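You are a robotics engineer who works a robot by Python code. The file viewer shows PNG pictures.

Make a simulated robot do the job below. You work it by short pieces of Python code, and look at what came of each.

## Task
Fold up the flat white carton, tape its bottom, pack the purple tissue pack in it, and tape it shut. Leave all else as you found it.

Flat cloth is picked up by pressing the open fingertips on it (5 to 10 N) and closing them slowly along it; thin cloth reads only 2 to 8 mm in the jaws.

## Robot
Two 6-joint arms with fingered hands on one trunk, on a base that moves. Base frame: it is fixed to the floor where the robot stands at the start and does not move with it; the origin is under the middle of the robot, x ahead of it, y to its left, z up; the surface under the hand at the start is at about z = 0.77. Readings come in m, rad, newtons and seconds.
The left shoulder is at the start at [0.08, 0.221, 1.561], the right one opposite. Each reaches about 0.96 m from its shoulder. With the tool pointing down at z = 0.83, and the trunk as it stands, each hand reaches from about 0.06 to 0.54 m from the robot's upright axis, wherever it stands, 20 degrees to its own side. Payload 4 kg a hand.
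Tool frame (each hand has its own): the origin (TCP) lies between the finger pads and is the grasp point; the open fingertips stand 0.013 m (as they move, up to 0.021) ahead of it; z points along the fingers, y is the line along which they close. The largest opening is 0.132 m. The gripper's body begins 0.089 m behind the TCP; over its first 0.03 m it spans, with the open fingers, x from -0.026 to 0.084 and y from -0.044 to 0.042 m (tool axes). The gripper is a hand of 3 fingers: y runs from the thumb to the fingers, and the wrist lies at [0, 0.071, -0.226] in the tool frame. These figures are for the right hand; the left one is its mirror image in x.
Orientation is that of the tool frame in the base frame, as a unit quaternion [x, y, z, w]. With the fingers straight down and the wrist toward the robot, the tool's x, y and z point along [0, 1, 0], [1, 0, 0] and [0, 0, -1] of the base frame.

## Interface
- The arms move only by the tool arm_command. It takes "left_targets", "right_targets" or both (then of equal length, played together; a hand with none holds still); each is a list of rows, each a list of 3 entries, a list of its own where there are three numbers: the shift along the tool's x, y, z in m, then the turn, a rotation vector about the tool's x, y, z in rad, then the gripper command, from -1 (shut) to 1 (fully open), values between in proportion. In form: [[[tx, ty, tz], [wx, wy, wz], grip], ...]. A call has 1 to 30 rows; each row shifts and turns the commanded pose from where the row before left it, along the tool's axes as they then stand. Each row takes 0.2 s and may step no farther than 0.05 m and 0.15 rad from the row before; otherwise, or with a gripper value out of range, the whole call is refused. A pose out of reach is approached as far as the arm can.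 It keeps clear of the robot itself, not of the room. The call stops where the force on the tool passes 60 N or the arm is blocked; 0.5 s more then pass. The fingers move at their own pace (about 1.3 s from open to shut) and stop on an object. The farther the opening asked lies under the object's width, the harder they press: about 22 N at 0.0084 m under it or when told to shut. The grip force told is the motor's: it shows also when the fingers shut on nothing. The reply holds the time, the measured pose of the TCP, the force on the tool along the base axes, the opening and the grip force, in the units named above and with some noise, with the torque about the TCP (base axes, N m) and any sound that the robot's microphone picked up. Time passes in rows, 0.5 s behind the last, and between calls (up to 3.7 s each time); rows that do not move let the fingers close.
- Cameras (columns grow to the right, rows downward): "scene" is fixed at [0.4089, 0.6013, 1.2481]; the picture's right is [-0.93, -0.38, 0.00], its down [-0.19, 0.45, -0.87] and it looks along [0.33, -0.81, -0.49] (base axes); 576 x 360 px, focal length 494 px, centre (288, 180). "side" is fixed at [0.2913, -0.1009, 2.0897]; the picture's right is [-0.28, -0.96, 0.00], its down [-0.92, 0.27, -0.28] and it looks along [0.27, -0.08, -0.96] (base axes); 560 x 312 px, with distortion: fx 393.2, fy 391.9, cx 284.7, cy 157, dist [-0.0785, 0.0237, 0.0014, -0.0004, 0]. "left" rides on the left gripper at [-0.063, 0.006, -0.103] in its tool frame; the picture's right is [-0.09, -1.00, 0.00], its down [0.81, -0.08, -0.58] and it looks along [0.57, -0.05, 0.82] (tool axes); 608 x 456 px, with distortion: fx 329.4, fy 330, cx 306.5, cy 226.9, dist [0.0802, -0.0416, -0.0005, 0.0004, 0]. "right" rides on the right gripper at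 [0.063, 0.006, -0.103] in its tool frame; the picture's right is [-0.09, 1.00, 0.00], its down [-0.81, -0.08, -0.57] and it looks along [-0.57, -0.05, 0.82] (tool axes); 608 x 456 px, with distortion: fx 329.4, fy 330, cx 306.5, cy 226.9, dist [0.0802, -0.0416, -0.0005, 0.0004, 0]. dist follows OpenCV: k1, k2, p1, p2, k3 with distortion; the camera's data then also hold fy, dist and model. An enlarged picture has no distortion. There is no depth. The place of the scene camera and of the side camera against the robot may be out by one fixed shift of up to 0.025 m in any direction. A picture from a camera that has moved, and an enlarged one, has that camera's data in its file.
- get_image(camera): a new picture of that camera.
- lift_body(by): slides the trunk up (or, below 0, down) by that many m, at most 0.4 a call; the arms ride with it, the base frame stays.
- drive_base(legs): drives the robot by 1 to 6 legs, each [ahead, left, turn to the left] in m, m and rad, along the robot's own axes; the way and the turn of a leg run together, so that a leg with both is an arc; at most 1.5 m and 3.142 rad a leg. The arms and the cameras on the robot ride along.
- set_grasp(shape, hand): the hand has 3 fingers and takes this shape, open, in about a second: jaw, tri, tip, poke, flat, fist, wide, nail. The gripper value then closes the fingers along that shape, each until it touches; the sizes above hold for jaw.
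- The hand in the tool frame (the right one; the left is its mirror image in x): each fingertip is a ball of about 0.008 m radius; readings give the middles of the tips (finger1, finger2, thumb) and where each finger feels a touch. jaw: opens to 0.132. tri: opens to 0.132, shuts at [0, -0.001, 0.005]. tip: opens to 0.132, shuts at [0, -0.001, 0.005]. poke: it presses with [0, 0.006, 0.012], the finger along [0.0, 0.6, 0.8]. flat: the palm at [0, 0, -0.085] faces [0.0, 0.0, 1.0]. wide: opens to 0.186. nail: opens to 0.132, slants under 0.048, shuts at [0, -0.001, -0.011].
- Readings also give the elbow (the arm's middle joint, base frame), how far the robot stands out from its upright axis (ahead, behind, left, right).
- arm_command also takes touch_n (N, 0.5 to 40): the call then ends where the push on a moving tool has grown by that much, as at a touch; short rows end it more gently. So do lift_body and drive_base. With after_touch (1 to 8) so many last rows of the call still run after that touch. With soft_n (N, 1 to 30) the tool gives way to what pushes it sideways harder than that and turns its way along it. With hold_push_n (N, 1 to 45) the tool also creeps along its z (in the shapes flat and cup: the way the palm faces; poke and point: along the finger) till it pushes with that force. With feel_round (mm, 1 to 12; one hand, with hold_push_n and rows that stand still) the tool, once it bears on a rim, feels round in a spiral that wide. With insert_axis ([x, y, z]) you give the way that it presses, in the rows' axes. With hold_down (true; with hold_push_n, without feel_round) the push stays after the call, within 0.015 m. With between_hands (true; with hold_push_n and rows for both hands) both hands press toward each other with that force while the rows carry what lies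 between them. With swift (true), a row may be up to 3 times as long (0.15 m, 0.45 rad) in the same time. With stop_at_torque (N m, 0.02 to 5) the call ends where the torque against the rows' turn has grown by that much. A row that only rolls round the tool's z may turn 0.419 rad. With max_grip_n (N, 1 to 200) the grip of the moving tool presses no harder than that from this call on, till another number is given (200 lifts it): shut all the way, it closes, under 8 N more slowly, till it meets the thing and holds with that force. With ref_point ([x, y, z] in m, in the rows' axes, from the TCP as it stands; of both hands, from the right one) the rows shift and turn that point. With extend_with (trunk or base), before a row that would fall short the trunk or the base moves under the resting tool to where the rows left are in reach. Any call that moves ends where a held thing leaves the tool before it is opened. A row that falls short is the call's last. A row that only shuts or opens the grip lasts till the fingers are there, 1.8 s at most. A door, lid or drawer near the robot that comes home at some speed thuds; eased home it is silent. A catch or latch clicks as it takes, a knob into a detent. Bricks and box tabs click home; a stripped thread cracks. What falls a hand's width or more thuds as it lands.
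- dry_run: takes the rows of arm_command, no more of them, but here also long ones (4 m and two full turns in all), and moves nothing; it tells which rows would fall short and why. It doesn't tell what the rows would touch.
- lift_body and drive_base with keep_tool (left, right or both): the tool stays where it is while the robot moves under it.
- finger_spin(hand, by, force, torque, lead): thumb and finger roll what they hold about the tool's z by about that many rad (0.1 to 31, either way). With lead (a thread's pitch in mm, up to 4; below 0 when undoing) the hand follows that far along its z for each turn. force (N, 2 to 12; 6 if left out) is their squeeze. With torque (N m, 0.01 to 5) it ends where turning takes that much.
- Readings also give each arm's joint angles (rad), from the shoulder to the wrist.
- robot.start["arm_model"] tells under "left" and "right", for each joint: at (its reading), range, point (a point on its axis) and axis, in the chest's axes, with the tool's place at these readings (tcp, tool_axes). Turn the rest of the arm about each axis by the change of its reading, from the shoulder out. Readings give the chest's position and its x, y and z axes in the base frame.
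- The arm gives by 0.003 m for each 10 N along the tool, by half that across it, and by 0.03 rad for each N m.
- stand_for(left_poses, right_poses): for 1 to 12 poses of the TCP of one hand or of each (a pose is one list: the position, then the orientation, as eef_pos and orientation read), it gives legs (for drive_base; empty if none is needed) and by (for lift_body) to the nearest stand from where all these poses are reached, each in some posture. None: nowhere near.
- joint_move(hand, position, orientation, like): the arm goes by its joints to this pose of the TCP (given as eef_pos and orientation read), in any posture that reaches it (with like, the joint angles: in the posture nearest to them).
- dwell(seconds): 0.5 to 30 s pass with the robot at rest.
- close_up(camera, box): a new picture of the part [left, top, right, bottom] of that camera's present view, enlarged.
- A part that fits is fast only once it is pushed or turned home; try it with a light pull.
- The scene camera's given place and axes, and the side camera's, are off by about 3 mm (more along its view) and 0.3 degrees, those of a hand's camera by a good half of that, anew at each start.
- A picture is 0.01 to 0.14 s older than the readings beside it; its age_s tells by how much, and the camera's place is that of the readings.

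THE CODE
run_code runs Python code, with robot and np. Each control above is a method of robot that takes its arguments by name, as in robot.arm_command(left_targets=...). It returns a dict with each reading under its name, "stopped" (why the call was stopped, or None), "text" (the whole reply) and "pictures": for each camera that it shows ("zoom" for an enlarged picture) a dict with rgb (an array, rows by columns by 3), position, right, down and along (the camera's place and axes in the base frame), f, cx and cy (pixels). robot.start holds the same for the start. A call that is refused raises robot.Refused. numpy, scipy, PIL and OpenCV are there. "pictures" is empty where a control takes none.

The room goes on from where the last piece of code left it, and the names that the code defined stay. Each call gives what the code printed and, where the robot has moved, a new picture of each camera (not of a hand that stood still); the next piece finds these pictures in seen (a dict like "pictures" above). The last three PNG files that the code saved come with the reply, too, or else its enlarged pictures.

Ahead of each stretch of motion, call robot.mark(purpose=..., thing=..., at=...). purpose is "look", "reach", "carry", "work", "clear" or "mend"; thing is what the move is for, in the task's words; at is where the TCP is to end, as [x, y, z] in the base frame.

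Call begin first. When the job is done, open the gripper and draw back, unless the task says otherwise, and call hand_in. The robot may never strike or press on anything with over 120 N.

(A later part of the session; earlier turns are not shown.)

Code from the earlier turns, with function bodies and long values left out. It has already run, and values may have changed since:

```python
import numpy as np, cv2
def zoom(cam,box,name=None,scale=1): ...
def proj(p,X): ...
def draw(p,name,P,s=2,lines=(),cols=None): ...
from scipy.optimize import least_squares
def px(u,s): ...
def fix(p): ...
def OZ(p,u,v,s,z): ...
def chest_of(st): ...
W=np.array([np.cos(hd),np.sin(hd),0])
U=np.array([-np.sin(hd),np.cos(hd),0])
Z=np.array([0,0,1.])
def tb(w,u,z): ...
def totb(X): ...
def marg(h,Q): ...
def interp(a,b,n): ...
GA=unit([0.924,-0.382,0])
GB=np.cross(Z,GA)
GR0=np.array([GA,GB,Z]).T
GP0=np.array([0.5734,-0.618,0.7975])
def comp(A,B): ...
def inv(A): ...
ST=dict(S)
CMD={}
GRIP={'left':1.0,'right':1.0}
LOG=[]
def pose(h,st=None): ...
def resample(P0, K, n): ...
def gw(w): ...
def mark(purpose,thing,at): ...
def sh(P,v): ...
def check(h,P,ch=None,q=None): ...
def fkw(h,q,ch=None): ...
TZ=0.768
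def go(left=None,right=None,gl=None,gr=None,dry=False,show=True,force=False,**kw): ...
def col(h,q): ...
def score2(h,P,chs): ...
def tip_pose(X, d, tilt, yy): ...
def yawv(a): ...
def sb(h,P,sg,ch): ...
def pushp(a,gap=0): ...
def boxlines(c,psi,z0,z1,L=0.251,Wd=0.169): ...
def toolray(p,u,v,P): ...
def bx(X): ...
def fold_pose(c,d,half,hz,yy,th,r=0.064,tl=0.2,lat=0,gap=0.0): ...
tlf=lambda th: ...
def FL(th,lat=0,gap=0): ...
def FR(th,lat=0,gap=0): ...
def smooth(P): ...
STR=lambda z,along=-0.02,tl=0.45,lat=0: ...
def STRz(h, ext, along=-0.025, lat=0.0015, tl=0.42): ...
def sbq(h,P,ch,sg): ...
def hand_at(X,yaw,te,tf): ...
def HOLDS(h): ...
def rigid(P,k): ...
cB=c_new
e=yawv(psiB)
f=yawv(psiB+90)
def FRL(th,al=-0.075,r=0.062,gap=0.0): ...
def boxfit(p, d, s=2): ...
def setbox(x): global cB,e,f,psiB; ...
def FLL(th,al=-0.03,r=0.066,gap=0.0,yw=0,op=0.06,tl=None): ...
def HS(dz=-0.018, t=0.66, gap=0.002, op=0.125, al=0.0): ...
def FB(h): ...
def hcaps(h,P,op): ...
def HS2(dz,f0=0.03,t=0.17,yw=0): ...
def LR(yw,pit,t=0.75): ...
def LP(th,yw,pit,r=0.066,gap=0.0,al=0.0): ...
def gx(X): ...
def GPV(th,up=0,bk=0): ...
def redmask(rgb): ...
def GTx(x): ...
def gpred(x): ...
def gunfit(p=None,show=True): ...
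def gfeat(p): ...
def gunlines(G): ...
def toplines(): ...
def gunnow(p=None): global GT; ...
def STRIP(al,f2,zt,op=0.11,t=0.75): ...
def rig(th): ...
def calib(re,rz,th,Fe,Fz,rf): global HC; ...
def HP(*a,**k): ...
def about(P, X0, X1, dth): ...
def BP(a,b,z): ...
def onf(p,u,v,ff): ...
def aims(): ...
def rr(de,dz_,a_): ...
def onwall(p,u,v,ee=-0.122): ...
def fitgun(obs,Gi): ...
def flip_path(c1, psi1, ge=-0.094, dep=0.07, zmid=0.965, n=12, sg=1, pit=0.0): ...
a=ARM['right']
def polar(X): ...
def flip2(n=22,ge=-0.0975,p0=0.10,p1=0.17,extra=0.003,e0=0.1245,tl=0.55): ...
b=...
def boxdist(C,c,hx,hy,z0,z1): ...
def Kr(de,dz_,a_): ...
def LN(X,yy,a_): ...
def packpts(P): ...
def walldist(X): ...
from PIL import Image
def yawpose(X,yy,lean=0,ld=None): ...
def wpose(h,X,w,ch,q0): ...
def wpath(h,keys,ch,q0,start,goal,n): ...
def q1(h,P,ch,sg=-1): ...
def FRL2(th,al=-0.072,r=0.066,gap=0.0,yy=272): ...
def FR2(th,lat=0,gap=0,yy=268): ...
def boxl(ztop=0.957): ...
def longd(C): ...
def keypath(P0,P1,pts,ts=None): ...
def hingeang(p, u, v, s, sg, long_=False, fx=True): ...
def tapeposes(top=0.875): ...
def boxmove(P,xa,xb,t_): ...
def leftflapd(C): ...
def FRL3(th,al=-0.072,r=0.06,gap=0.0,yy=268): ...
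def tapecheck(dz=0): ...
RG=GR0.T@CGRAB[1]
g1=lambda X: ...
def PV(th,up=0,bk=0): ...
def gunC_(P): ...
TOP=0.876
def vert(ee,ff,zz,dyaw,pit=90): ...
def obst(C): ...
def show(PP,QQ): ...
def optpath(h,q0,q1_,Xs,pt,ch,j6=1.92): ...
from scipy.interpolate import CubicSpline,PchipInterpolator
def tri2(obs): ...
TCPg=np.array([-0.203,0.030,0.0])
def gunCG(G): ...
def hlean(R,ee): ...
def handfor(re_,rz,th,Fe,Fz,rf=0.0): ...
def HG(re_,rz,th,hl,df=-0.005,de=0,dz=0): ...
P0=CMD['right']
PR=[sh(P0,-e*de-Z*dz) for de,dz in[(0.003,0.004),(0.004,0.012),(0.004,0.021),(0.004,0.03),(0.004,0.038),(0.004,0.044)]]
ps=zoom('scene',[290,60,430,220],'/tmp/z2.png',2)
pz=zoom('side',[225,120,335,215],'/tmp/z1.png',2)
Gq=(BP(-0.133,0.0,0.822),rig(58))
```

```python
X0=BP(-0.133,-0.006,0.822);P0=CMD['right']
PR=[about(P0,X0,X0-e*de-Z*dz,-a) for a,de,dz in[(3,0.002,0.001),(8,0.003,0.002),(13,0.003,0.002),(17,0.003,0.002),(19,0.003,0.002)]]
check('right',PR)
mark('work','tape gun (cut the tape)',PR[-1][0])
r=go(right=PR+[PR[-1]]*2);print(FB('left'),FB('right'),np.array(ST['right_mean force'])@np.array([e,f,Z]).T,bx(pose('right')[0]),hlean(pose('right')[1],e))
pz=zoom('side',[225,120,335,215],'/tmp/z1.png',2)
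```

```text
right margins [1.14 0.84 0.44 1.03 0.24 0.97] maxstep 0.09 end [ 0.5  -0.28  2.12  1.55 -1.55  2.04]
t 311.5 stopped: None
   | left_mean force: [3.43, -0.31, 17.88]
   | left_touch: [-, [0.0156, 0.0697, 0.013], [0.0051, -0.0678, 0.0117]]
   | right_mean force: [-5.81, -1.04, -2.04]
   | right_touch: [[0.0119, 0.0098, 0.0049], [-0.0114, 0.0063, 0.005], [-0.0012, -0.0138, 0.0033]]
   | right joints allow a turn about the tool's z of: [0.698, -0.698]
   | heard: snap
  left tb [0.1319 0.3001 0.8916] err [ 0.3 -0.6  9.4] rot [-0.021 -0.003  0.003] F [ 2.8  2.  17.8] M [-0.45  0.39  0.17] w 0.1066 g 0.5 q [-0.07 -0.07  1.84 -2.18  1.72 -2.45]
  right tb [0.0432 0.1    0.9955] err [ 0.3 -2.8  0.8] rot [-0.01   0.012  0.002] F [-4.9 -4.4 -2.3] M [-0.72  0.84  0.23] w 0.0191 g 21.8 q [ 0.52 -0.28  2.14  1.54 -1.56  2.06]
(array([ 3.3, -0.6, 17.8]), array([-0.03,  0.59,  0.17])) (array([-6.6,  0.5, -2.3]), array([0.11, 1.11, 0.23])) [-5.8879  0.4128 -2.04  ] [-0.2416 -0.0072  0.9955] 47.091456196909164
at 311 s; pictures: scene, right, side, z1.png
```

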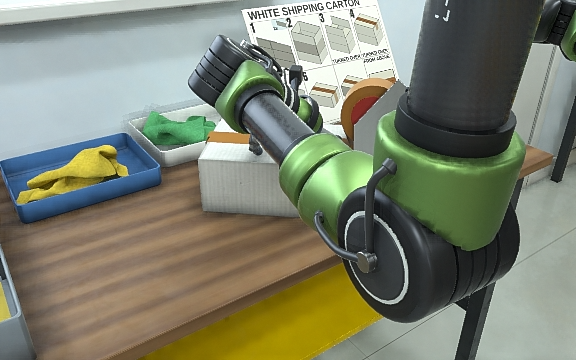

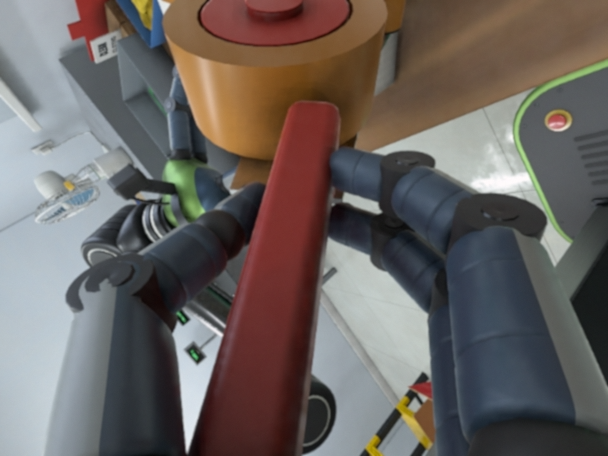

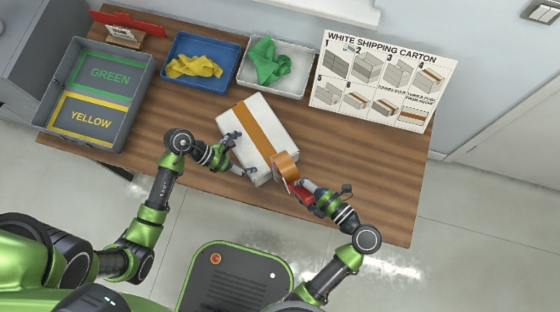

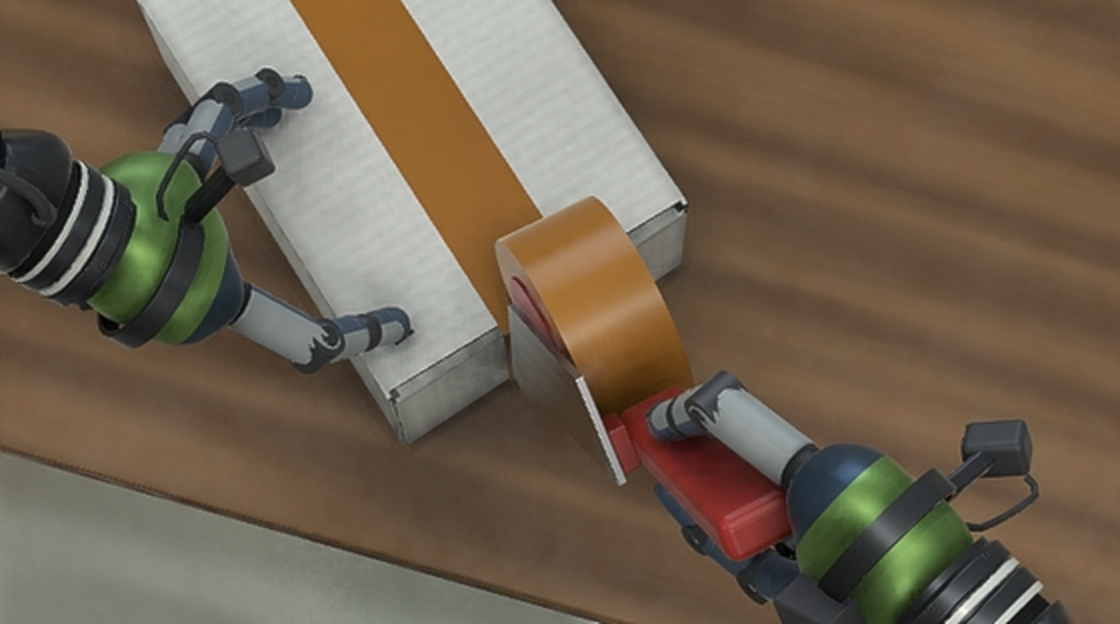

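```python
ch=chest_of(ST);HCn=(np.array([0,0,0.002]),RG.copy());GTn=inv(comp((TCPg,np.eye(3)),HCn))
CG3=comp((GP0,GR0),inv(GTn));piv3=GP0+GR0@[0.012,0,-0.0295]
def PV3(th,up=0):
    R=rv(GB*np.radians(th));return piv3+R@(CG3[0]-piv3)+Z*up,R@CG3[1]
for th,up in[(30,0.04),(34,0.04),(36,0.03),(38,0.04),(30,0.06)]: print(th,up,q1('right',PV3(th,up),ch).round(2))
P0=CMD['right'];PB=[sh(P0,-e*0.012),sh(P0,-e*0.028+Z*0.008-f*0.008)]
QB=check('right',PB);HOV=(PV3(36,0.04)[0],Rz(np.radians(6))@PV3(36,0.04)[1]);HOV=(HOV[0]+comp(PV3(36,0.04),GTn)[0]-comp(HOV,GTn)[0],HOV[1]);qh=q1('right',HOV,ch);print(qh.round(2))
Ga=comp(PB[-1],GTn)[0];Ge=comp(HOV,GTn)[0];print(totb(Ga),totb(Ge))
XK=np.array([Ga,tb(0.135,0.10,0.855),tb(0.19,0.0,0.87),tb(0.26,-0.10,0.87),tb(0.325,-0.175,0.86),Ge])
s_=np.r_[0,np.cumsum(np.linalg.norm(np.diff(XK,axis=0),axis=1))];s_/=s_[-1];FX=PchipInterpolator(s_,XK)
tt=np.linspace(0,1,15)[1:-1];tt2=np.interp(tt,[0,0.8,1],[0,0.88,1])
Qo=optpath('right',QB[-1],qh,FX(tt2),GTn[0],ch,j6=1.95)
PC=PB+[fkw('right',q,ch) for q in Qo]+[HOV];QC=check('right',PC);show(PC,QC);print([round(float(col('right',q)),2) for q in QC])
print([(round(float(np.linalg.norm(b[0]-a[0])),3),round(float(np.linalg.norm(lg(b[1]@a[1].T))),2)) for a,b in zip([CMD['right']]+PC[:-1],PC)])
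L0=CMD['left'];LE=(BP(0.195,0.105,0.945),L0[1])
PLw=[L0,L0]+resample(L0,[sh(L0,Z*0.025),sh(L0,Z*0.048+e*0.04+f*0.01),sh(LE,-e*0.08),LE],9);check('left',PLw)
```

```text
30 0.04 [ 0.8   0.29  1.55  1.03 -1.96  0.67]
34 0.04 [ 0.76  0.33  1.55  1.   -1.99  0.76]
36 0.03 [ 0.75  0.35  1.52  0.98 -1.99  0.78]
38 0.04 [ 0.73  0.38  1.54  0.97 -2.02  0.84]
30 0.06 [ 0.8   0.3   1.59  1.05 -1.99  0.72]
right margins [1.26 0.86 0.42 1.28 0.36 0.94] maxstep 0.06 end [ 0.61 -0.27  2.14  1.58 -1.65  2.07]
[ 0.77  0.43  1.43  0.97 -2.08  0.68]
[0.118  0.1734 0.8446] [ 0.3656 -0.2112  0.8389]
right margins [ 1.    0.86  0.34  1.28 -0.08  0.94] maxstep 0.16 end [ 0.77  0.43  1.43  0.97 -2.08  0.68]
[0.123 0.19  0.837] pitch 42 roll 0.0 [ 0.55 -0.29  2.13  1.56 -1.59  2.04] [0.055, -0.019, 0.233, 0.26] 0.051
[0.118 0.173 0.845] pitch 42 roll 0.0 [ 0.61 -0.27  2.14  1.58 -1.65  2.07] [0.063, -0.003, 0.24, 0.268] 0.064
[0.125 0.137 0.849] pitch 42 roll 0.08 [ 0.69 -0.29  2.19  1.57 -1.69  2.02] [0.065, 0.017, 0.24, 0.266] 0.098
[0.135 0.102 0.854] pitch 42 roll 0.16 [ 0.75 -0.29  2.22  1.56 -1.71  1.96] [0.069, 0.035, 0.242, 0.26] 0.126
[0.15  0.069 0.861] pitch 40 roll 0.24 [ 0.8  -0.29  2.23  1.56 -1.72  1.89] [0.074, 0.047, 0.244, 0.25] 0.15
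[0.168 0.037 0.866] pitch 39 roll 0.33 [ 0.83 -0.28  2.23  1.55 -1.72  1.81] [0.078, 0.065, 0.248, 0.238] 0.173
[0.187 0.005 0.87 ] pitch 37 roll 0.41 [ 0.86 -0.26  2.21  1.53 -1.72  1.72] [0.08, 0.092, 0.251, 0.224] 0.196
[ 0.207 -0.026  0.87 ] pitch 35 roll 0.48 [ 0.87 -0.24  2.17  1.51 -1.71  1.62] [0.078, 0.107, 0.256, 0.208] 0.218
[ 0.228 -0.056  0.87 ] pitch 33 roll 0.56 [ 0.87 -0.2   2.13  1.49 -1.71  1.52] [0.077, 0.12, 0.265, 0.19] 0.241
[ 0.25  -0.086  0.87 ] pitch 31 roll 0.64 [ 0.86 -0.16  2.07  1.46 -1.71  1.41] [0.075, 0.136, 0.276, 0.171] 0.255
[ 0.273 -0.116  0.869] pitch 29 roll 0.71 [ 0.86 -0.1   2.    1.42 -1.73  1.3 ] [0.073, 0.155, 0.279, 0.151] 0.272
[ 0.296 -0.144  0.866] pitch 28 roll 0.78 [ 0.85 -0.03  1.92  1.36 -1.75  1.18] [0.068, 0.177, 0.284, 0.129] 0.293
[ 0.32  -0.171  0.862] pitch 28 roll 0.83 [ 0.84  0.06  1.82  1.29 -1.8   1.06] [0.063, 0.201, 0.292, 0.106] 0.319
[ 0.339 -0.187  0.855] pitch 29 roll 0.85 [ 0.82  0.16  1.71  1.21 -1.87  0.94] [0.055, 0.221, 0.299, 0.085] 0.322
[ 0.355 -0.201  0.845] pitch 31 roll 0.85 [ 0.8   0.28  1.58  1.1  -1.96  0.81] [0.046, 0.241, 0.31, 0.066] 0.322
[ 0.366 -0.211  0.839] pitch 36 roll 0.81 [ 0.77  0.43  1.43  0.97 -2.08  0.68] [0.04, 0.262, 0.323, 0.053] 0.322
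[0.05, 0.06, 0.05, 0.05, 0.05, 0.06, 0.07, 0.08, 0.1, 0.12, 0.15, 0.18, 0.23, 0.28, 0.34, 0.41]
[(0.012, 0.0), (0.02, 0.0), (0.024, 0.09), (0.021, 0.09), (0.02, 0.09), (0.02, 0.09), (0.022, 0.09), (0.024, 0.09), (0.025, 0.09), (0.027, 0.1), (0.03, 0.11), (0.033, 0.12), (0.034, 0.13), (0.03, 0.15), (0.031, 0.17), (0.032, 0.2)]
left margins [ 1.54  1.1   0.68  0.65 -0.06  0.35] maxstep 0.11 end [ 0.33  0.38  1.43 -2.18  2.06 -2.65]
at 311 s; pictures: none, as the robot has not moved
```

```python
HOV=sh(fkw('right',np.array([0.74,0.36,1.59,1.24,-1.92,1.38]),ch),U*0.012+Z*0.006);qh=q1('right',HOV,ch);print(qh.round(2))
Ge=comp(HOV,GTn)[0]
XK=np.array([Ga,tb(0.135,0.10,0.855),tb(0.19,0.0,0.868),tb(0.265,-0.09,0.865),Ge])
s_=np.r_[0,np.cumsum(np.linalg.norm(np.diff(XK,axis=0),axis=1))];s_/=s_[-1];FX=PchipInterpolator(s_,XK)
tt=np.linspace(0,1,14)[1:-1];tt2=np.interp(tt,[0,0.8,1],[0,0.87,1])
Qo=optpath('right',QB[-1],qh,FX(tt2),GTn[0],ch,j6=1.95)
PC=PB+[fkw('right',q,ch) for q in Qo]+[HOV];QC=check('right',PC);show(PC[::2],QC[::2])
LE=(BP(0.195,0.11,0.935),Rz(np.radians(14))@L0[1])
KL=keypath(L0,LE,[L0[0]+Z*0.025,L0[0]+Z*0.045+e*0.04+f*0.012,LE[0]-e*0.08+Z*0.003],[0,0.15,0.65])
PLw=[L0,L0]+resample(L0,KL,9);QL=check('left',PLw)
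print([round(float(boxdist(hcaps('left',P,0.11),cB+e*0.006,0.1255,0.0855,0.768,TOP)),3) for P in PLw])
assert marg('right',QC).min()>0.02 and marg('left',QL).min()>0.03
mark('carry','tape gun',HOV[0])
r=go(right=PC,left=PLw);print(FB('left'),FB('right'))
pz=zoom('side',[205,80,325,200],'/tmp/z1.png',2)
pl=robot.get_image(camera='left')['pictures']['left'];Image.fromarray(pl['rgb']).resize((1216,912),Image.LANCZOS).save('/tmp/l.png')
pg=zoom('side',[345,115,445,225],'/tmp/g1.png',2)
```

```text
[ 0.72  0.34  1.63  1.24 -1.91  1.41]
right margins [1.1  0.86 0.4  1.28 0.09 0.94] maxstep 0.07 end [ 0.72  0.34  1.63  1.24 -1.91  1.41]
[0.123 0.19  0.837] pitch 42 roll 0.0 [ 0.55 -0.29  2.13  1.56 -1.59  2.04] [0.055, -0.019, 0.233, 0.26] 0.051
[0.124 0.14  0.849] pitch 43 roll 0.07 [ 0.66 -0.23  2.16  1.57 -1.72  2.05] [0.065, 0.016, 0.239, 0.266] 0.095
[0.146 0.078 0.859] pitch 45 roll 0.22 [ 0.73 -0.14  2.16  1.54 -1.82  2.  ] [0.072, 0.046, 0.241, 0.251] 0.146
[0.179 0.018 0.867] pitch 45 roll 0.35 [ 0.76 -0.04  2.12  1.51 -1.88  1.92] [0.078, 0.081, 0.248, 0.226] 0.192
[ 0.217 -0.037  0.867] pitch 44 roll 0.45 [ 0.77  0.06  2.03  1.46 -1.9   1.81] [0.077, 0.118, 0.262, 0.193] 0.237
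[ 0.263 -0.087  0.865] pitch 44 roll 0.53 [ 0.76  0.16  1.91  1.39 -1.9   1.68] [0.072, 0.151, 0.272, 0.152] 0.284
[ 0.303 -0.129  0.858] pitch 43 roll 0.59 [ 0.74  0.26  1.77  1.31 -1.9   1.54] [0.064, 0.184, 0.275, 0.113] 0.322
[ 0.334 -0.155  0.848] pitch 43 roll 0.63 [ 0.72  0.34  1.63  1.24 -1.91  1.41] [0.053, 0.209, 0.28, 0.081] 0.322
left margins [1.54 1.1  0.67 0.65 0.1  0.52] maxstep 0.08 end [ 0.32  0.27  1.57 -2.18  1.88 -2.48]
[-0.01, -0.01, 0.017, 0.03, 0.037, 0.039, 0.043, 0.047, 0.047, 0.045, 0.044]
t 315.7 stopped: None
   | right_touch: [[0.0122, 0.0064, 0.0056], [-0.011, 0.006, 0.0045], [-0.0003, -0.0158, 0.0026]]
   | left joints allow a turn about the tool's z of: [0.349, -2.443]
   | right joints allow a turn about the tool's z of: [1.571, -0.175]
  left tb [0.257  0.4954 0.9348] err [-1.4 -2.2 -0.2] rot [ 0.002 -0.005 -0.001] F [-0.4 -0.4  0.4] M [0.02 0.01 0.04] w 0.1101 g 0.0 q [ 0.33  0.24  1.61 -2.18  1.89 -2.48]
  right tb [ 0.196  -0.1636  0.9995] err [ 1.1 -1.2  0.7] rot [ 0.008 -0.009 -0.001] F [-1.1  0.7 -4.9] M [-0.16  0.27  0.01] w 0.0178 g 21.7 q [ 0.74  0.33  1.65  1.26 -1.92  1.41]
(array([-0.5,  0. ,  0.4]), array([ 0.02, -0.  ,  0.04])) (array([-0.3,  1.3, -4.9]), array([0.09, 0.3 , 0.01]))
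at 316 s; pictures: scene, right, left, side, z1.png, l.png, g1.png
```

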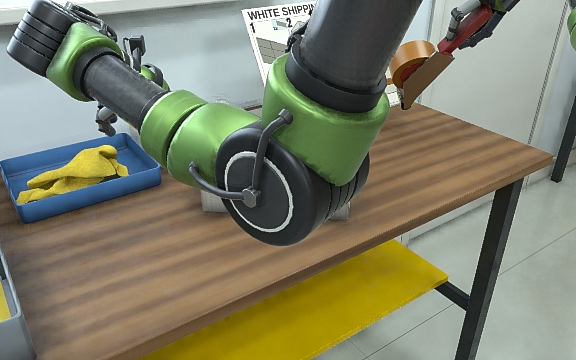

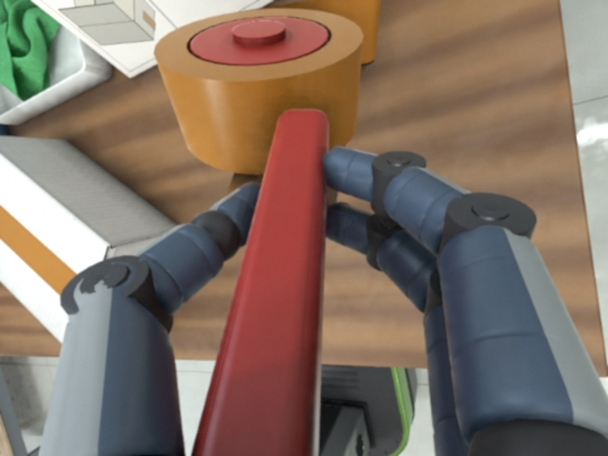

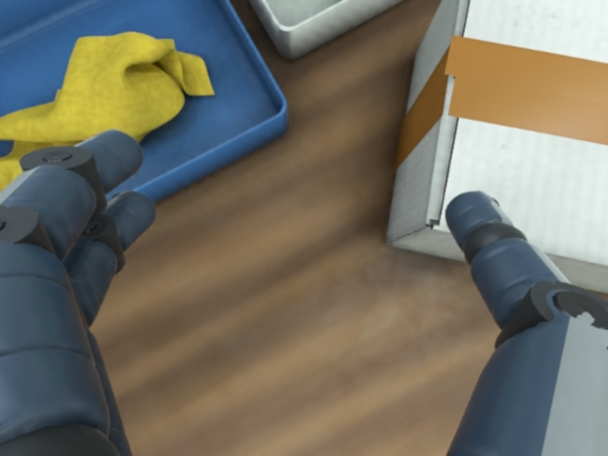

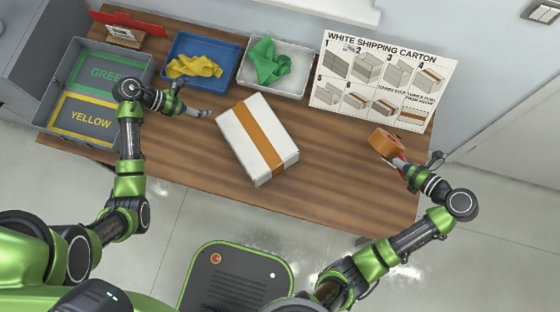

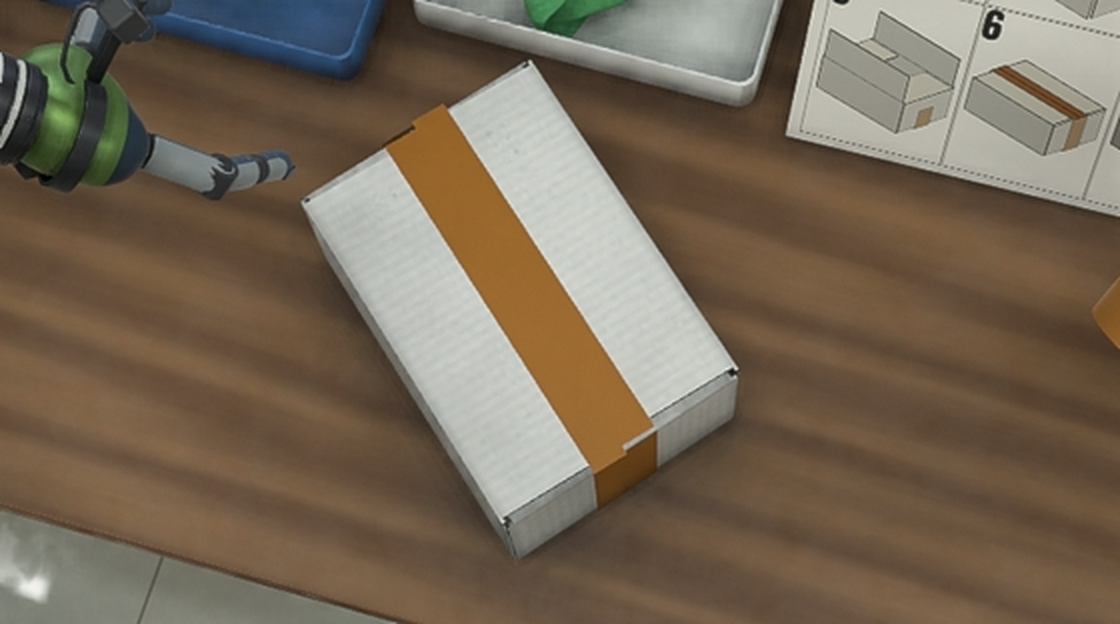

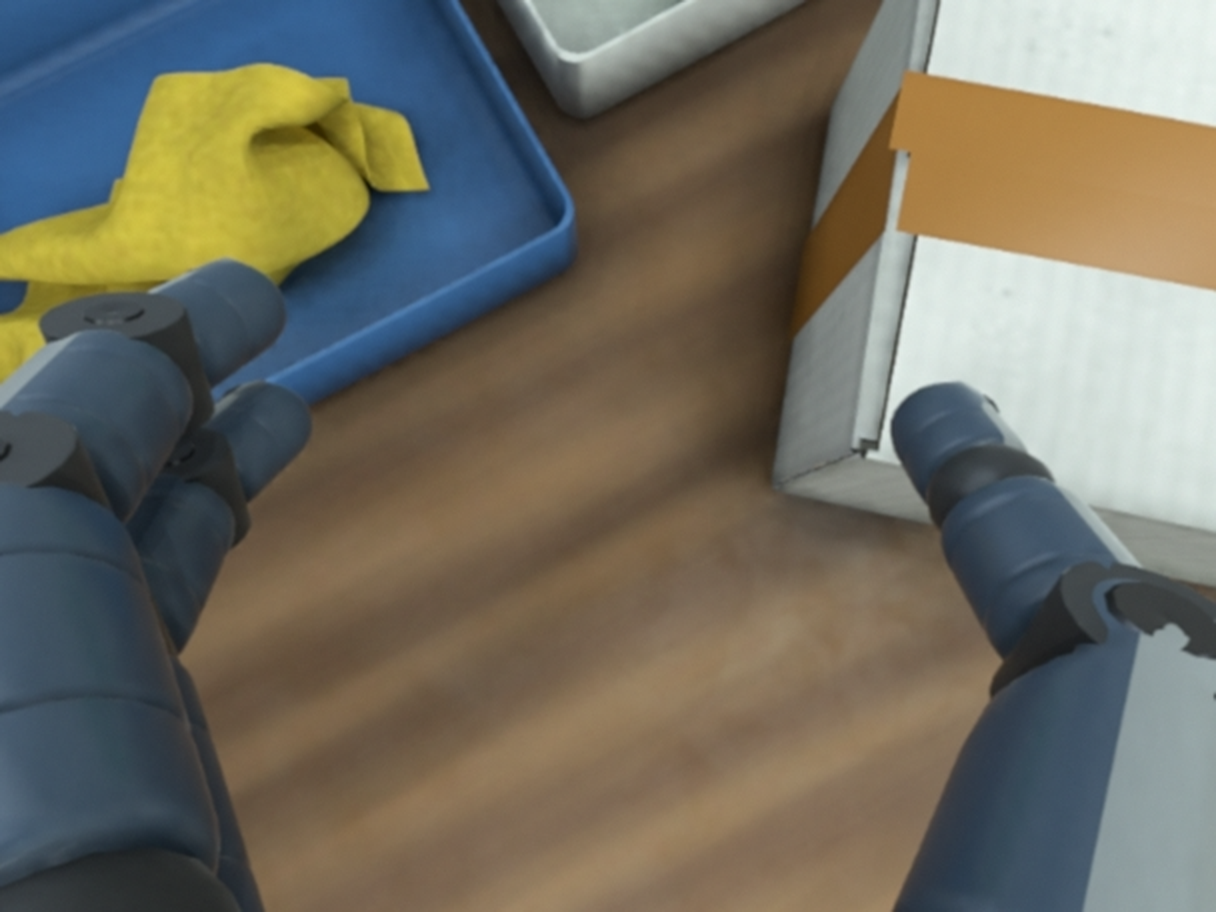

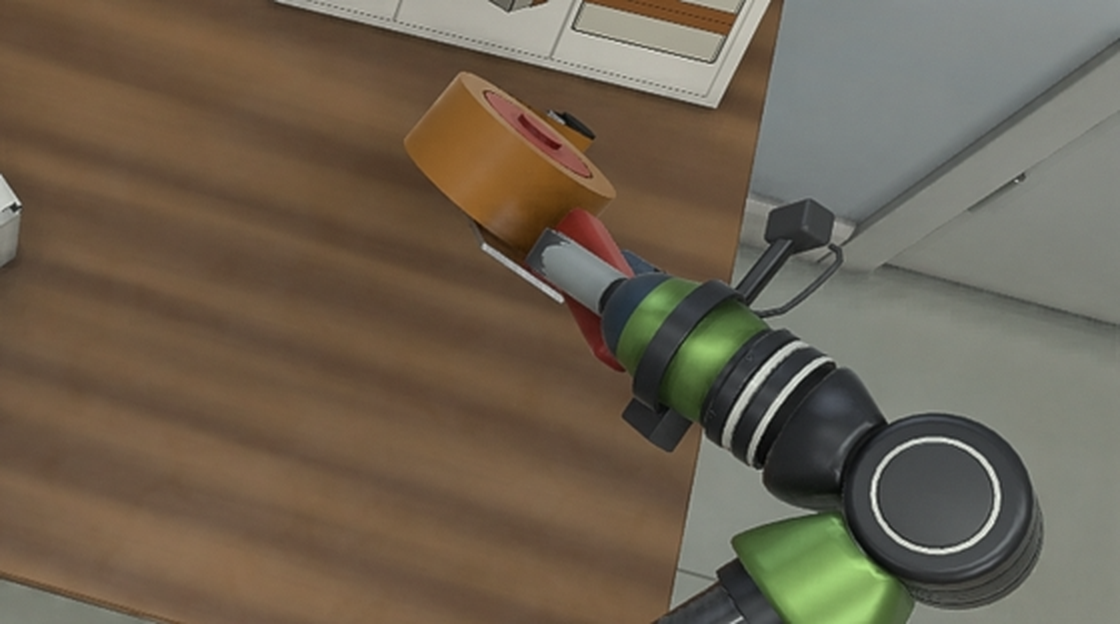

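```python
pz=zoom('side',[255,155,305,190],'/tmp/z1.png',2)
pl=zoom('left',[350,10,510,190],'/tmp/l.png',2)
pgs=zoom('scene',[370,0,510,130],'/tmp/g2.png',2)
Gm=comp(pose('right'),GTn);draw(fix(pgs),'/tmp/g2.png',[pose('right')[0]],2,gunlines(Gm))
```

```text
at 316 s; pictures: z1.png, l.png, g2.png
```

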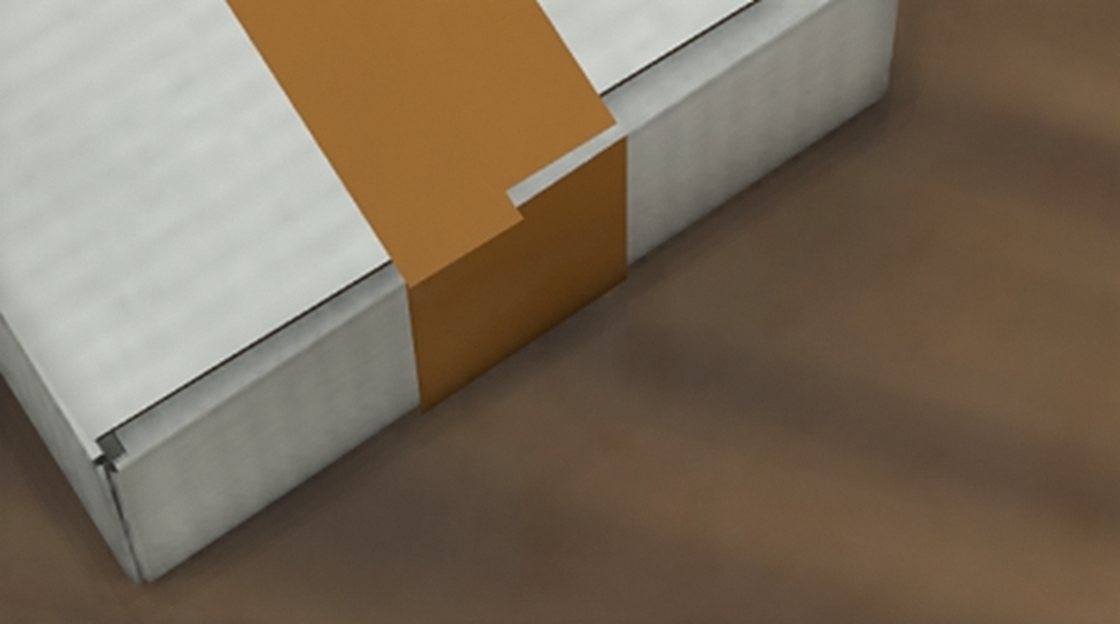

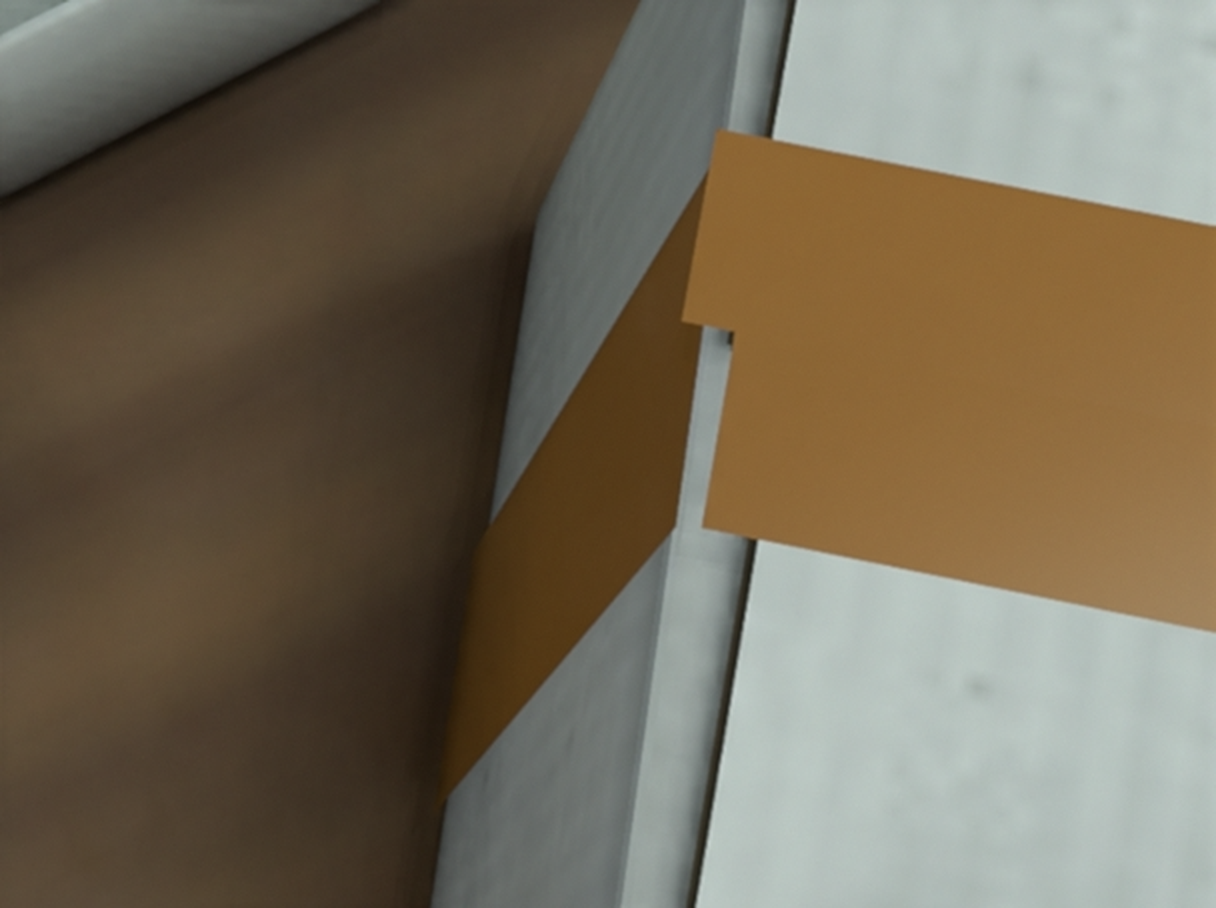

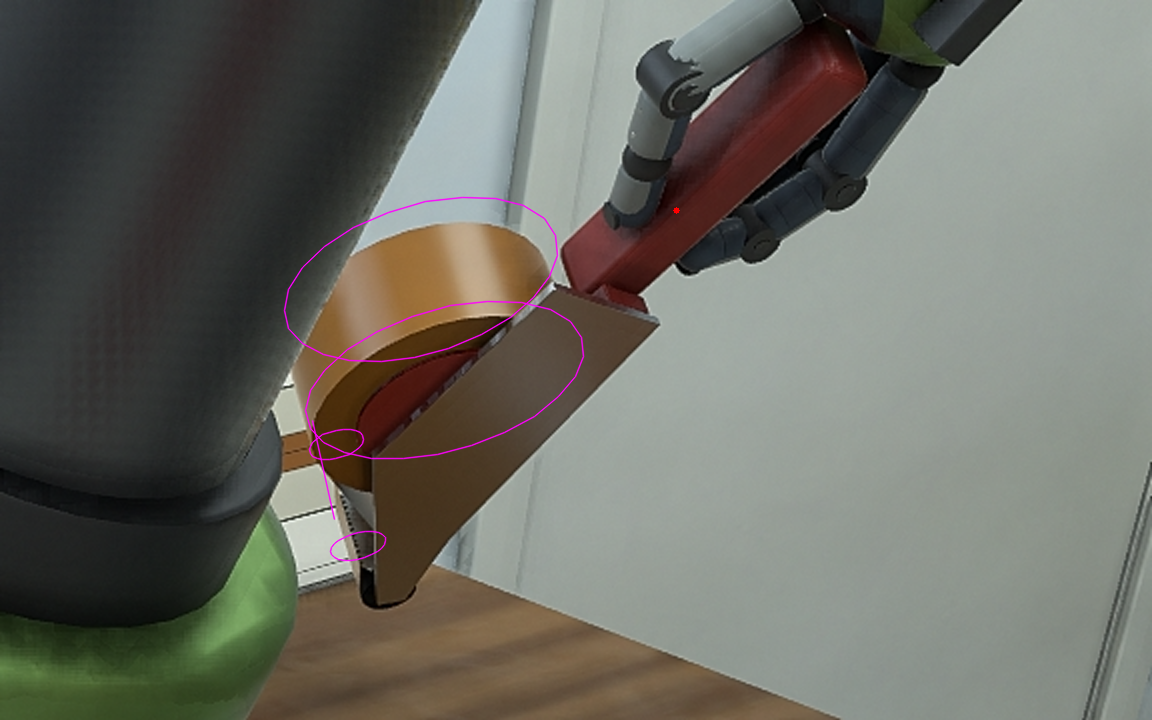

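```python
tcp=pose('right')[0];pr=seen['right']
obs=[(fix(pg),[-0.1053,0.0604,0.0303],px(540,2),px(131,2)),(fix(pg),[0,0,0.026],px(579,2),px(126,2)),(fix(pgs),[0,0,-0.026],px(387,2),px(596,2)),(pr,[-0.1053,0.0604,0.0303],259,28),(pr,[-0.168,0.0333,0.0135],302,113)]
def mk(x): R=rv(x[:3]);return tcp+R@(Gm[0]-tcp)+x[3:],R@Gm[1]
def res(x):
    G=mk(x);return np.r_[np.concatenate([(proj(p,G[0]+G[1]@np.array(k))-[u,v])/p['f']*np.linalg.norm(G[0]+G[1]@np.array(k)-p['position']) for p,k,u,v in obs]),x[3:]*0.3]
r_=least_squares(res,np.zeros(6));Gf=mk(r_.x);print((r_.fun*1e3).round(1),'rot in gun axes deg',np.degrees(Gm[1].T@r_.x[:3]).round(1),(Gm[1].T@r_.x[3:]).round(4));print(totb(Gf[0]))
draw(fix(pgs),'/tmp/g2.png',[],2,gunlines(Gf));draw(fix(pg),'/tmp/g1.png',[],2,gunlines(Gf))
GTf=comp(inv(pose('right')),Gf)
def GV(th,up=0,yaw=0):
    R=Rz(np.radians(yaw))@rv(GB*np.radians(th));return comp((piv3+R@(GP0-piv3)+Z*up,R@GR0),inv(GTf))
for th in(40,34,28,20,10,0):
    P=GV(th);q=q1('right',P,ch);print(th,totb(P[0]).round(3),None if q is None else q.round(2),round(min(min(a[2],b[2])-r_ for a,b,r_ in hcaps('right',P,0.02))-TZ,3))
print(totb(CG3[0]),np.degrees(GR0.T@lg(GV(0)[1]@CG3[1].T)))
```

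```text
[ 0.7 -0.2 -0.2 -0.6  1.2  0.9 -1.8 -0.6  0.8  1.3  1.6 -1.1 -2.1] rot in gun axes deg [-0.1  6.1 -4.2] [ 0.0091 -0.0019 -0.    ]
[ 0.3228 -0.1622  0.8265]
40 [ 0.203 -0.208  0.935] [ 0.76  0.38  1.42  1.01 -2.    0.68] 0.147
34 [ 0.186 -0.211  0.919] [ 0.82  0.31  1.42  1.05 -1.97  0.55] 0.13
28 [ 0.172 -0.213  0.9  ] [ 0.87  0.27  1.38  1.09 -1.94  0.39] 0.111
20 [ 0.156 -0.216  0.873] [ 0.93  0.24  1.27  1.14 -1.9   0.17] 0.084
10 [ 0.14  -0.219  0.837] [ 1.    0.26  1.02  1.18 -1.87 -0.16] 0.047
0 [ 0.132 -0.22   0.799] [ 1.04  0.45  0.47  1.19 -1.81 -0.62] 0.009
[ 0.1411 -0.22    0.7995] [ 0.0861 -6.1074  4.2074]
at 316 s; pictures: g2.png, g1.png
```

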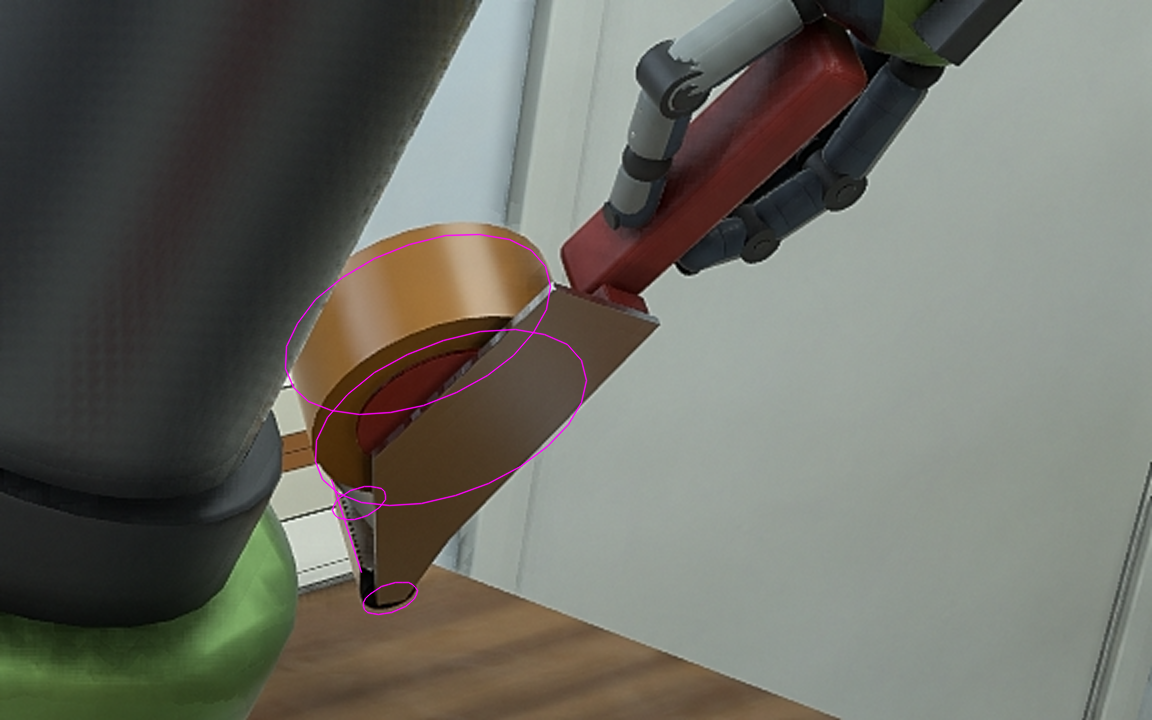

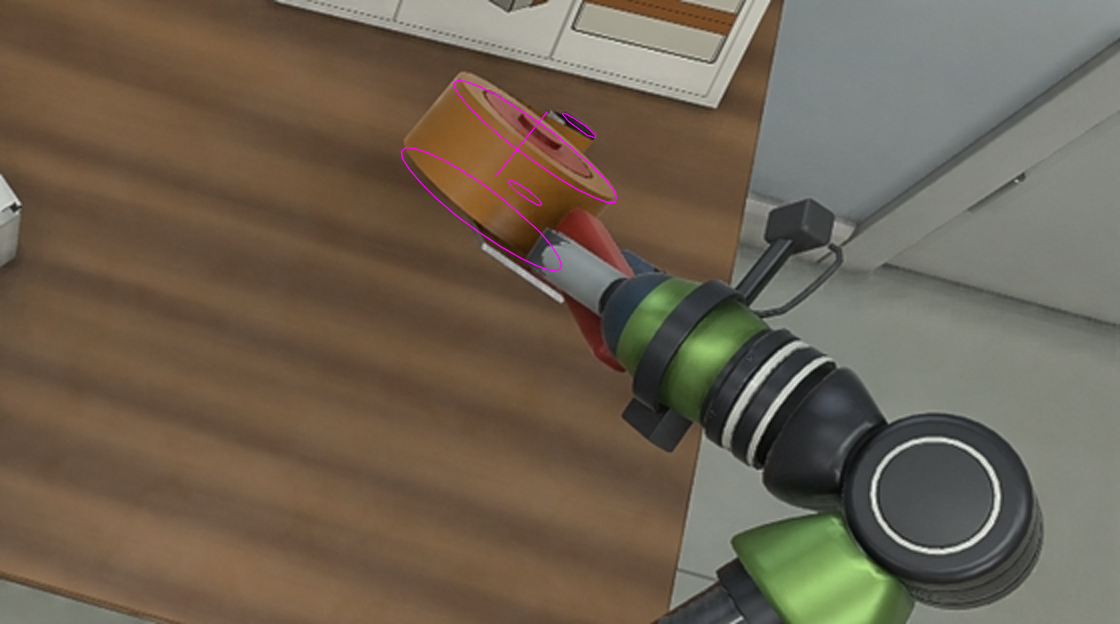

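```python
FIN=(CG3[0]-GA*0.004-GB*0.002,Rz(np.radians(2.5))@CG3[1])
def blendfin(P,k):
    G0_=GV(0);return P[0]+(FIN[0]-G0_[0])*k,rv(lg(FIN[1]@G0_[1].T)*k)@P[1]
Pa=GV(32,0.001);mid=interp(CMD['right'],Pa,6);mid=[sh(P,Z*0.008*np.sin(np.pi*(i+1)/6)) for i,P in enumerate(mid)]
PR=mid+[blendfin(GV(t_),k) for t_,k in[(26,0),(20,0.1),(14,0.3),(8.5,0.55),(4,0.8),(1.2,0.95)]]+[FIN]
QR=check('right',PR);print([totb(comp(P,GTf)[0]).round(3).tolist() for P in mid]);print([round(float(np.linalg.norm(lg(b[1]@a[1].T))),2) for a,b in zip([CMD['right']]+PR[:-1],PR)])
assert marg('right',QR).min()>0.02
mark('carry','tape gun',FIN[0])
r=go(right=PR+[FIN]*2);print(ST['right_mean force'],gx(pose('right')[0]))
pg=zoom('side',[355,125,435,235],'/tmp/g1.png',2);draw(fix(pg),'/tmp/g1.png',[],2,gunlines((GP0,GR0)))
pgs=zoom('scene',[395,60,555,160],'/tmp/g2.png',2)
```

```text
right margins [0.84 1.38 0.34 1.63 0.03 1.72] maxstep 0.17 end [ 1.02  0.33  0.74  1.18 -1.8  -0.39]
[[0.329, -0.173, 0.823], [0.337, -0.183, 0.821], [0.345, -0.191, 0.818], [0.352, -0.199, 0.813], [0.358, -0.206, 0.807], [0.363, -0.212, 0.8]]
[0.1, 0.1, 0.1, 0.1, 0.1, 0.1, 0.1, 0.09, 0.08, 0.07, 0.05, 0.03, 0.02]
t 319.0 stopped: None
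   | left_mean force: [-0.17, -0.38, -0.14]
   | right_mean force: [0.25, -0.31, -1.49]
   | right_touch: [[0.0113, 0.0061, 0.0041], [-0.0118, 0.0057, 0.0068], [-0.0001, -0.0158, 0.0035]]
   | right joints allow a turn about the tool's z of: [3.142, -2.618]
  left tb [0.2568 0.4954 0.9348] err [-1.5 -2.2 -0.2] rot [ 0.002 -0.005 -0.001] F [-0.7  0.7  0.7] M [ 0.01 -0.01  0.  ] w 0.1101 g 0.0 q [ 0.33  0.24  1.61 -2.18  1.89 -2.48]
  right tb [ 0.1403 -0.2234  0.7999] err [ 2.7 -0.7  0.4] rot [ 0.003 -0.006 -0.005] F [-0.6 -0.6 -0.7] M [-0.1  -0.17  0.05] w 0.0172 g 21.9 q [ 1.03  0.32  0.76  1.19 -1.8  -0.39]
[0.25, -0.31, -1.49] [-0.2045  0.0268  0.0024]
at 319 s; pictures: scene, right, side, g1.png, g2.png
```

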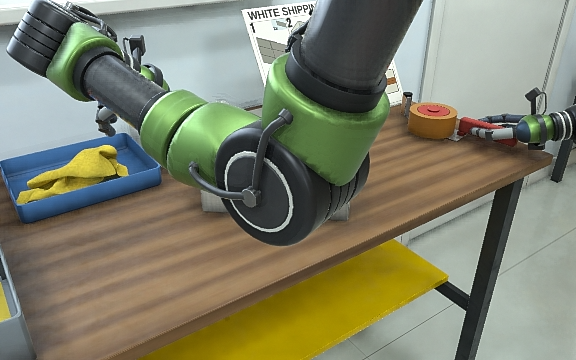

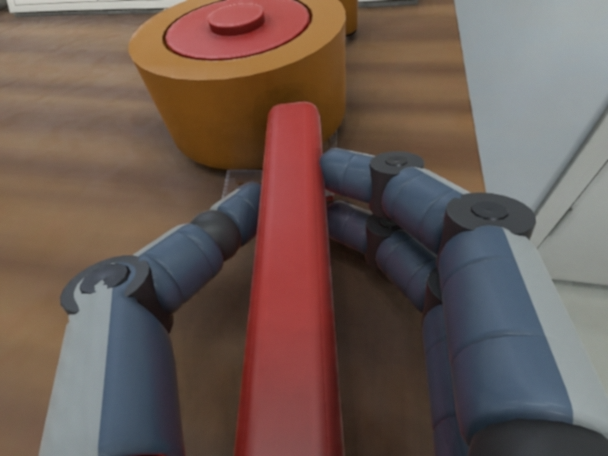

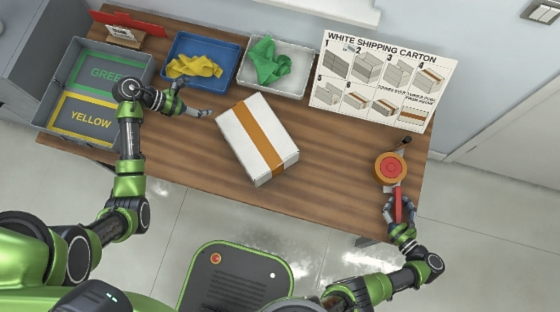

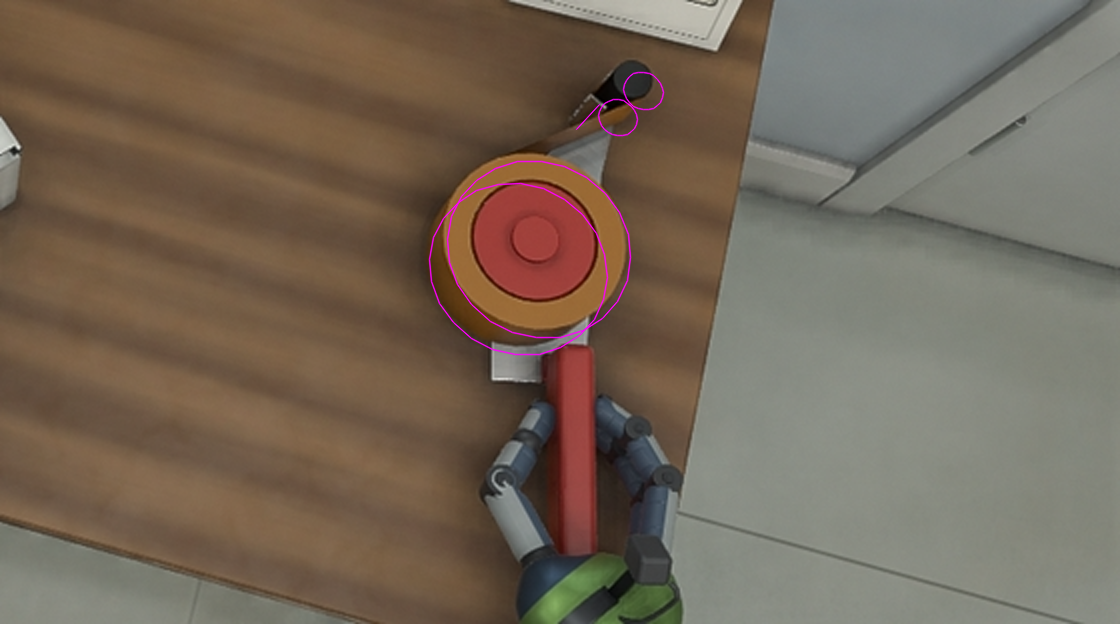

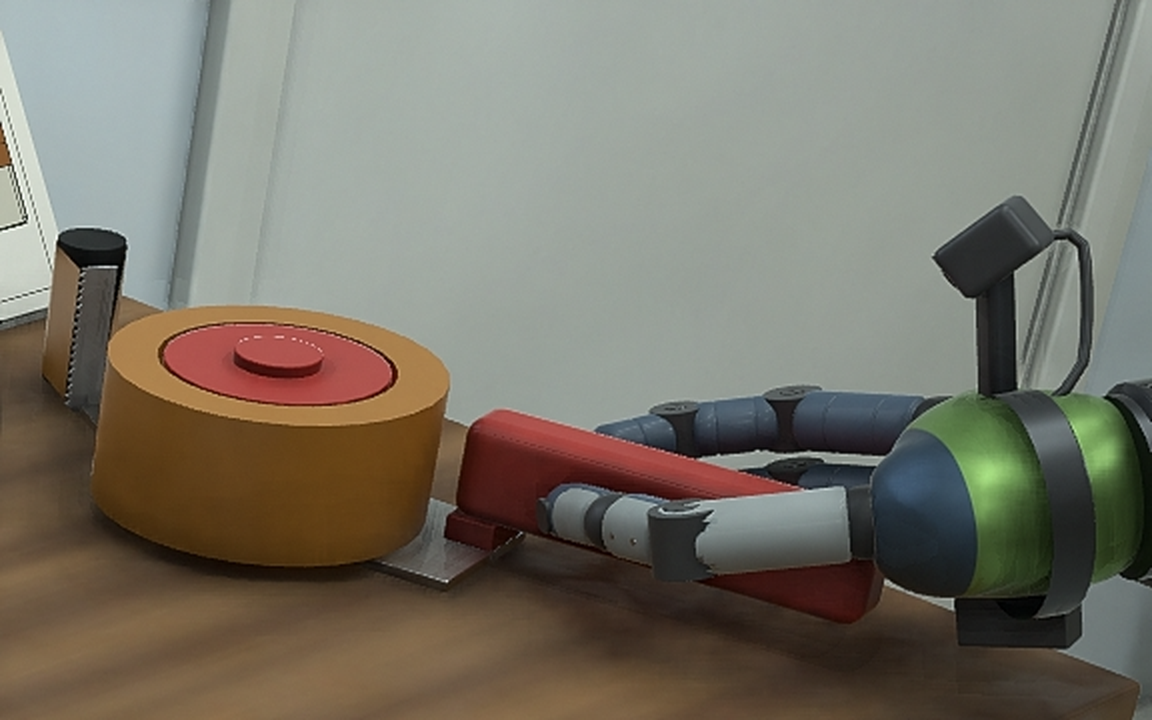

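```python
P0=CMD['right'];Pd=sh(P0,-Z*0.001)
PR=[Pd,Pd,Pd,sh(Pd,-GA*0.006+Z*0.006),sh(Pd,-GA*0.014+Z*0.028),sh(Pd,-GA*0.03+Z*0.06),sh(Pd,-GA*0.055+Z*0.085),sh(Pd,-GA*0.085+Z*0.098),sh(Pd,-GA*0.105+Z*0.1)]
QR=check('right',PR)
L0=CMD['left'];LE2=(L0[0]-W*0.07+U*0.035+Z*0.04,Rz(np.radians(10))@L0[1]);PL=[L0]*2+interp(L0,LE2,7);QL=check('left',PL);print([round(float(col('left',q)),2) for q in QL][-1],boxdist(hcaps('left',LE2,0.15),cB+e*0.006,0.1255,0.0855,0.768,TOP))
assert marg('right',QR).min()>0.01 and marg('left',QL).min()>0.01
mark('clear','tape gun',PR[-1][0])
r=go(right=PR,left=PL,gr=[gw(0.07)]*5+[gw(0.15)],gl=[GRIP['left']]*4+[gw(0.15)])
pg=zoom('side',[355,125,435,235],'/tmp/g1.png',2);draw(fix(pg),'/tmp/g1.png',[],2,gunlines((GP0,GR0)))
a=robot.start['pictures']['side']['rgb'];b=robot.get_image(camera='side')['pictures']['side']['rgb']
Image.fromarray(np.vstack([a,b])).resize((1120,1248),Image.LANCZOS).save('/tmp/cmp.png')
a=robot.start['pictures']['scene']['rgb'];b=robot.get_image(camera='scene')['pictures']['scene']['rgb']
Image.fromarray(np.vstack([a,b])).resize((1008,1260),Image.LANCZOS).save('/tmp/cmp2.png')
```

```text
right margins [ 0.61  1.26  0.34  1.62 -0.15  2.61] maxstep 0.19 end [ 1.26  0.11  1.37  1.24 -2.15 -0.07]
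left margins [1.43 1.23 0.63 0.68 0.07 0.53] maxstep 0.06 end [ 0.44  0.08  1.94 -2.14  1.93 -2.29]
0.24 0.10410767656640518
Traceback (most recent call last):
  File "code241", line 5, in <module>
    assert marg('right',QR).min()>0.01 and marg('left',QL).min()>0.01
           ^^^^^^^^^^^^^^^^^^^^^^^^^^^^^^^^^^^^^^^^^^^^^^^^^^^^^^^^^^
AssertionError
at 319 s; pictures: none, as the robot has not moved
```

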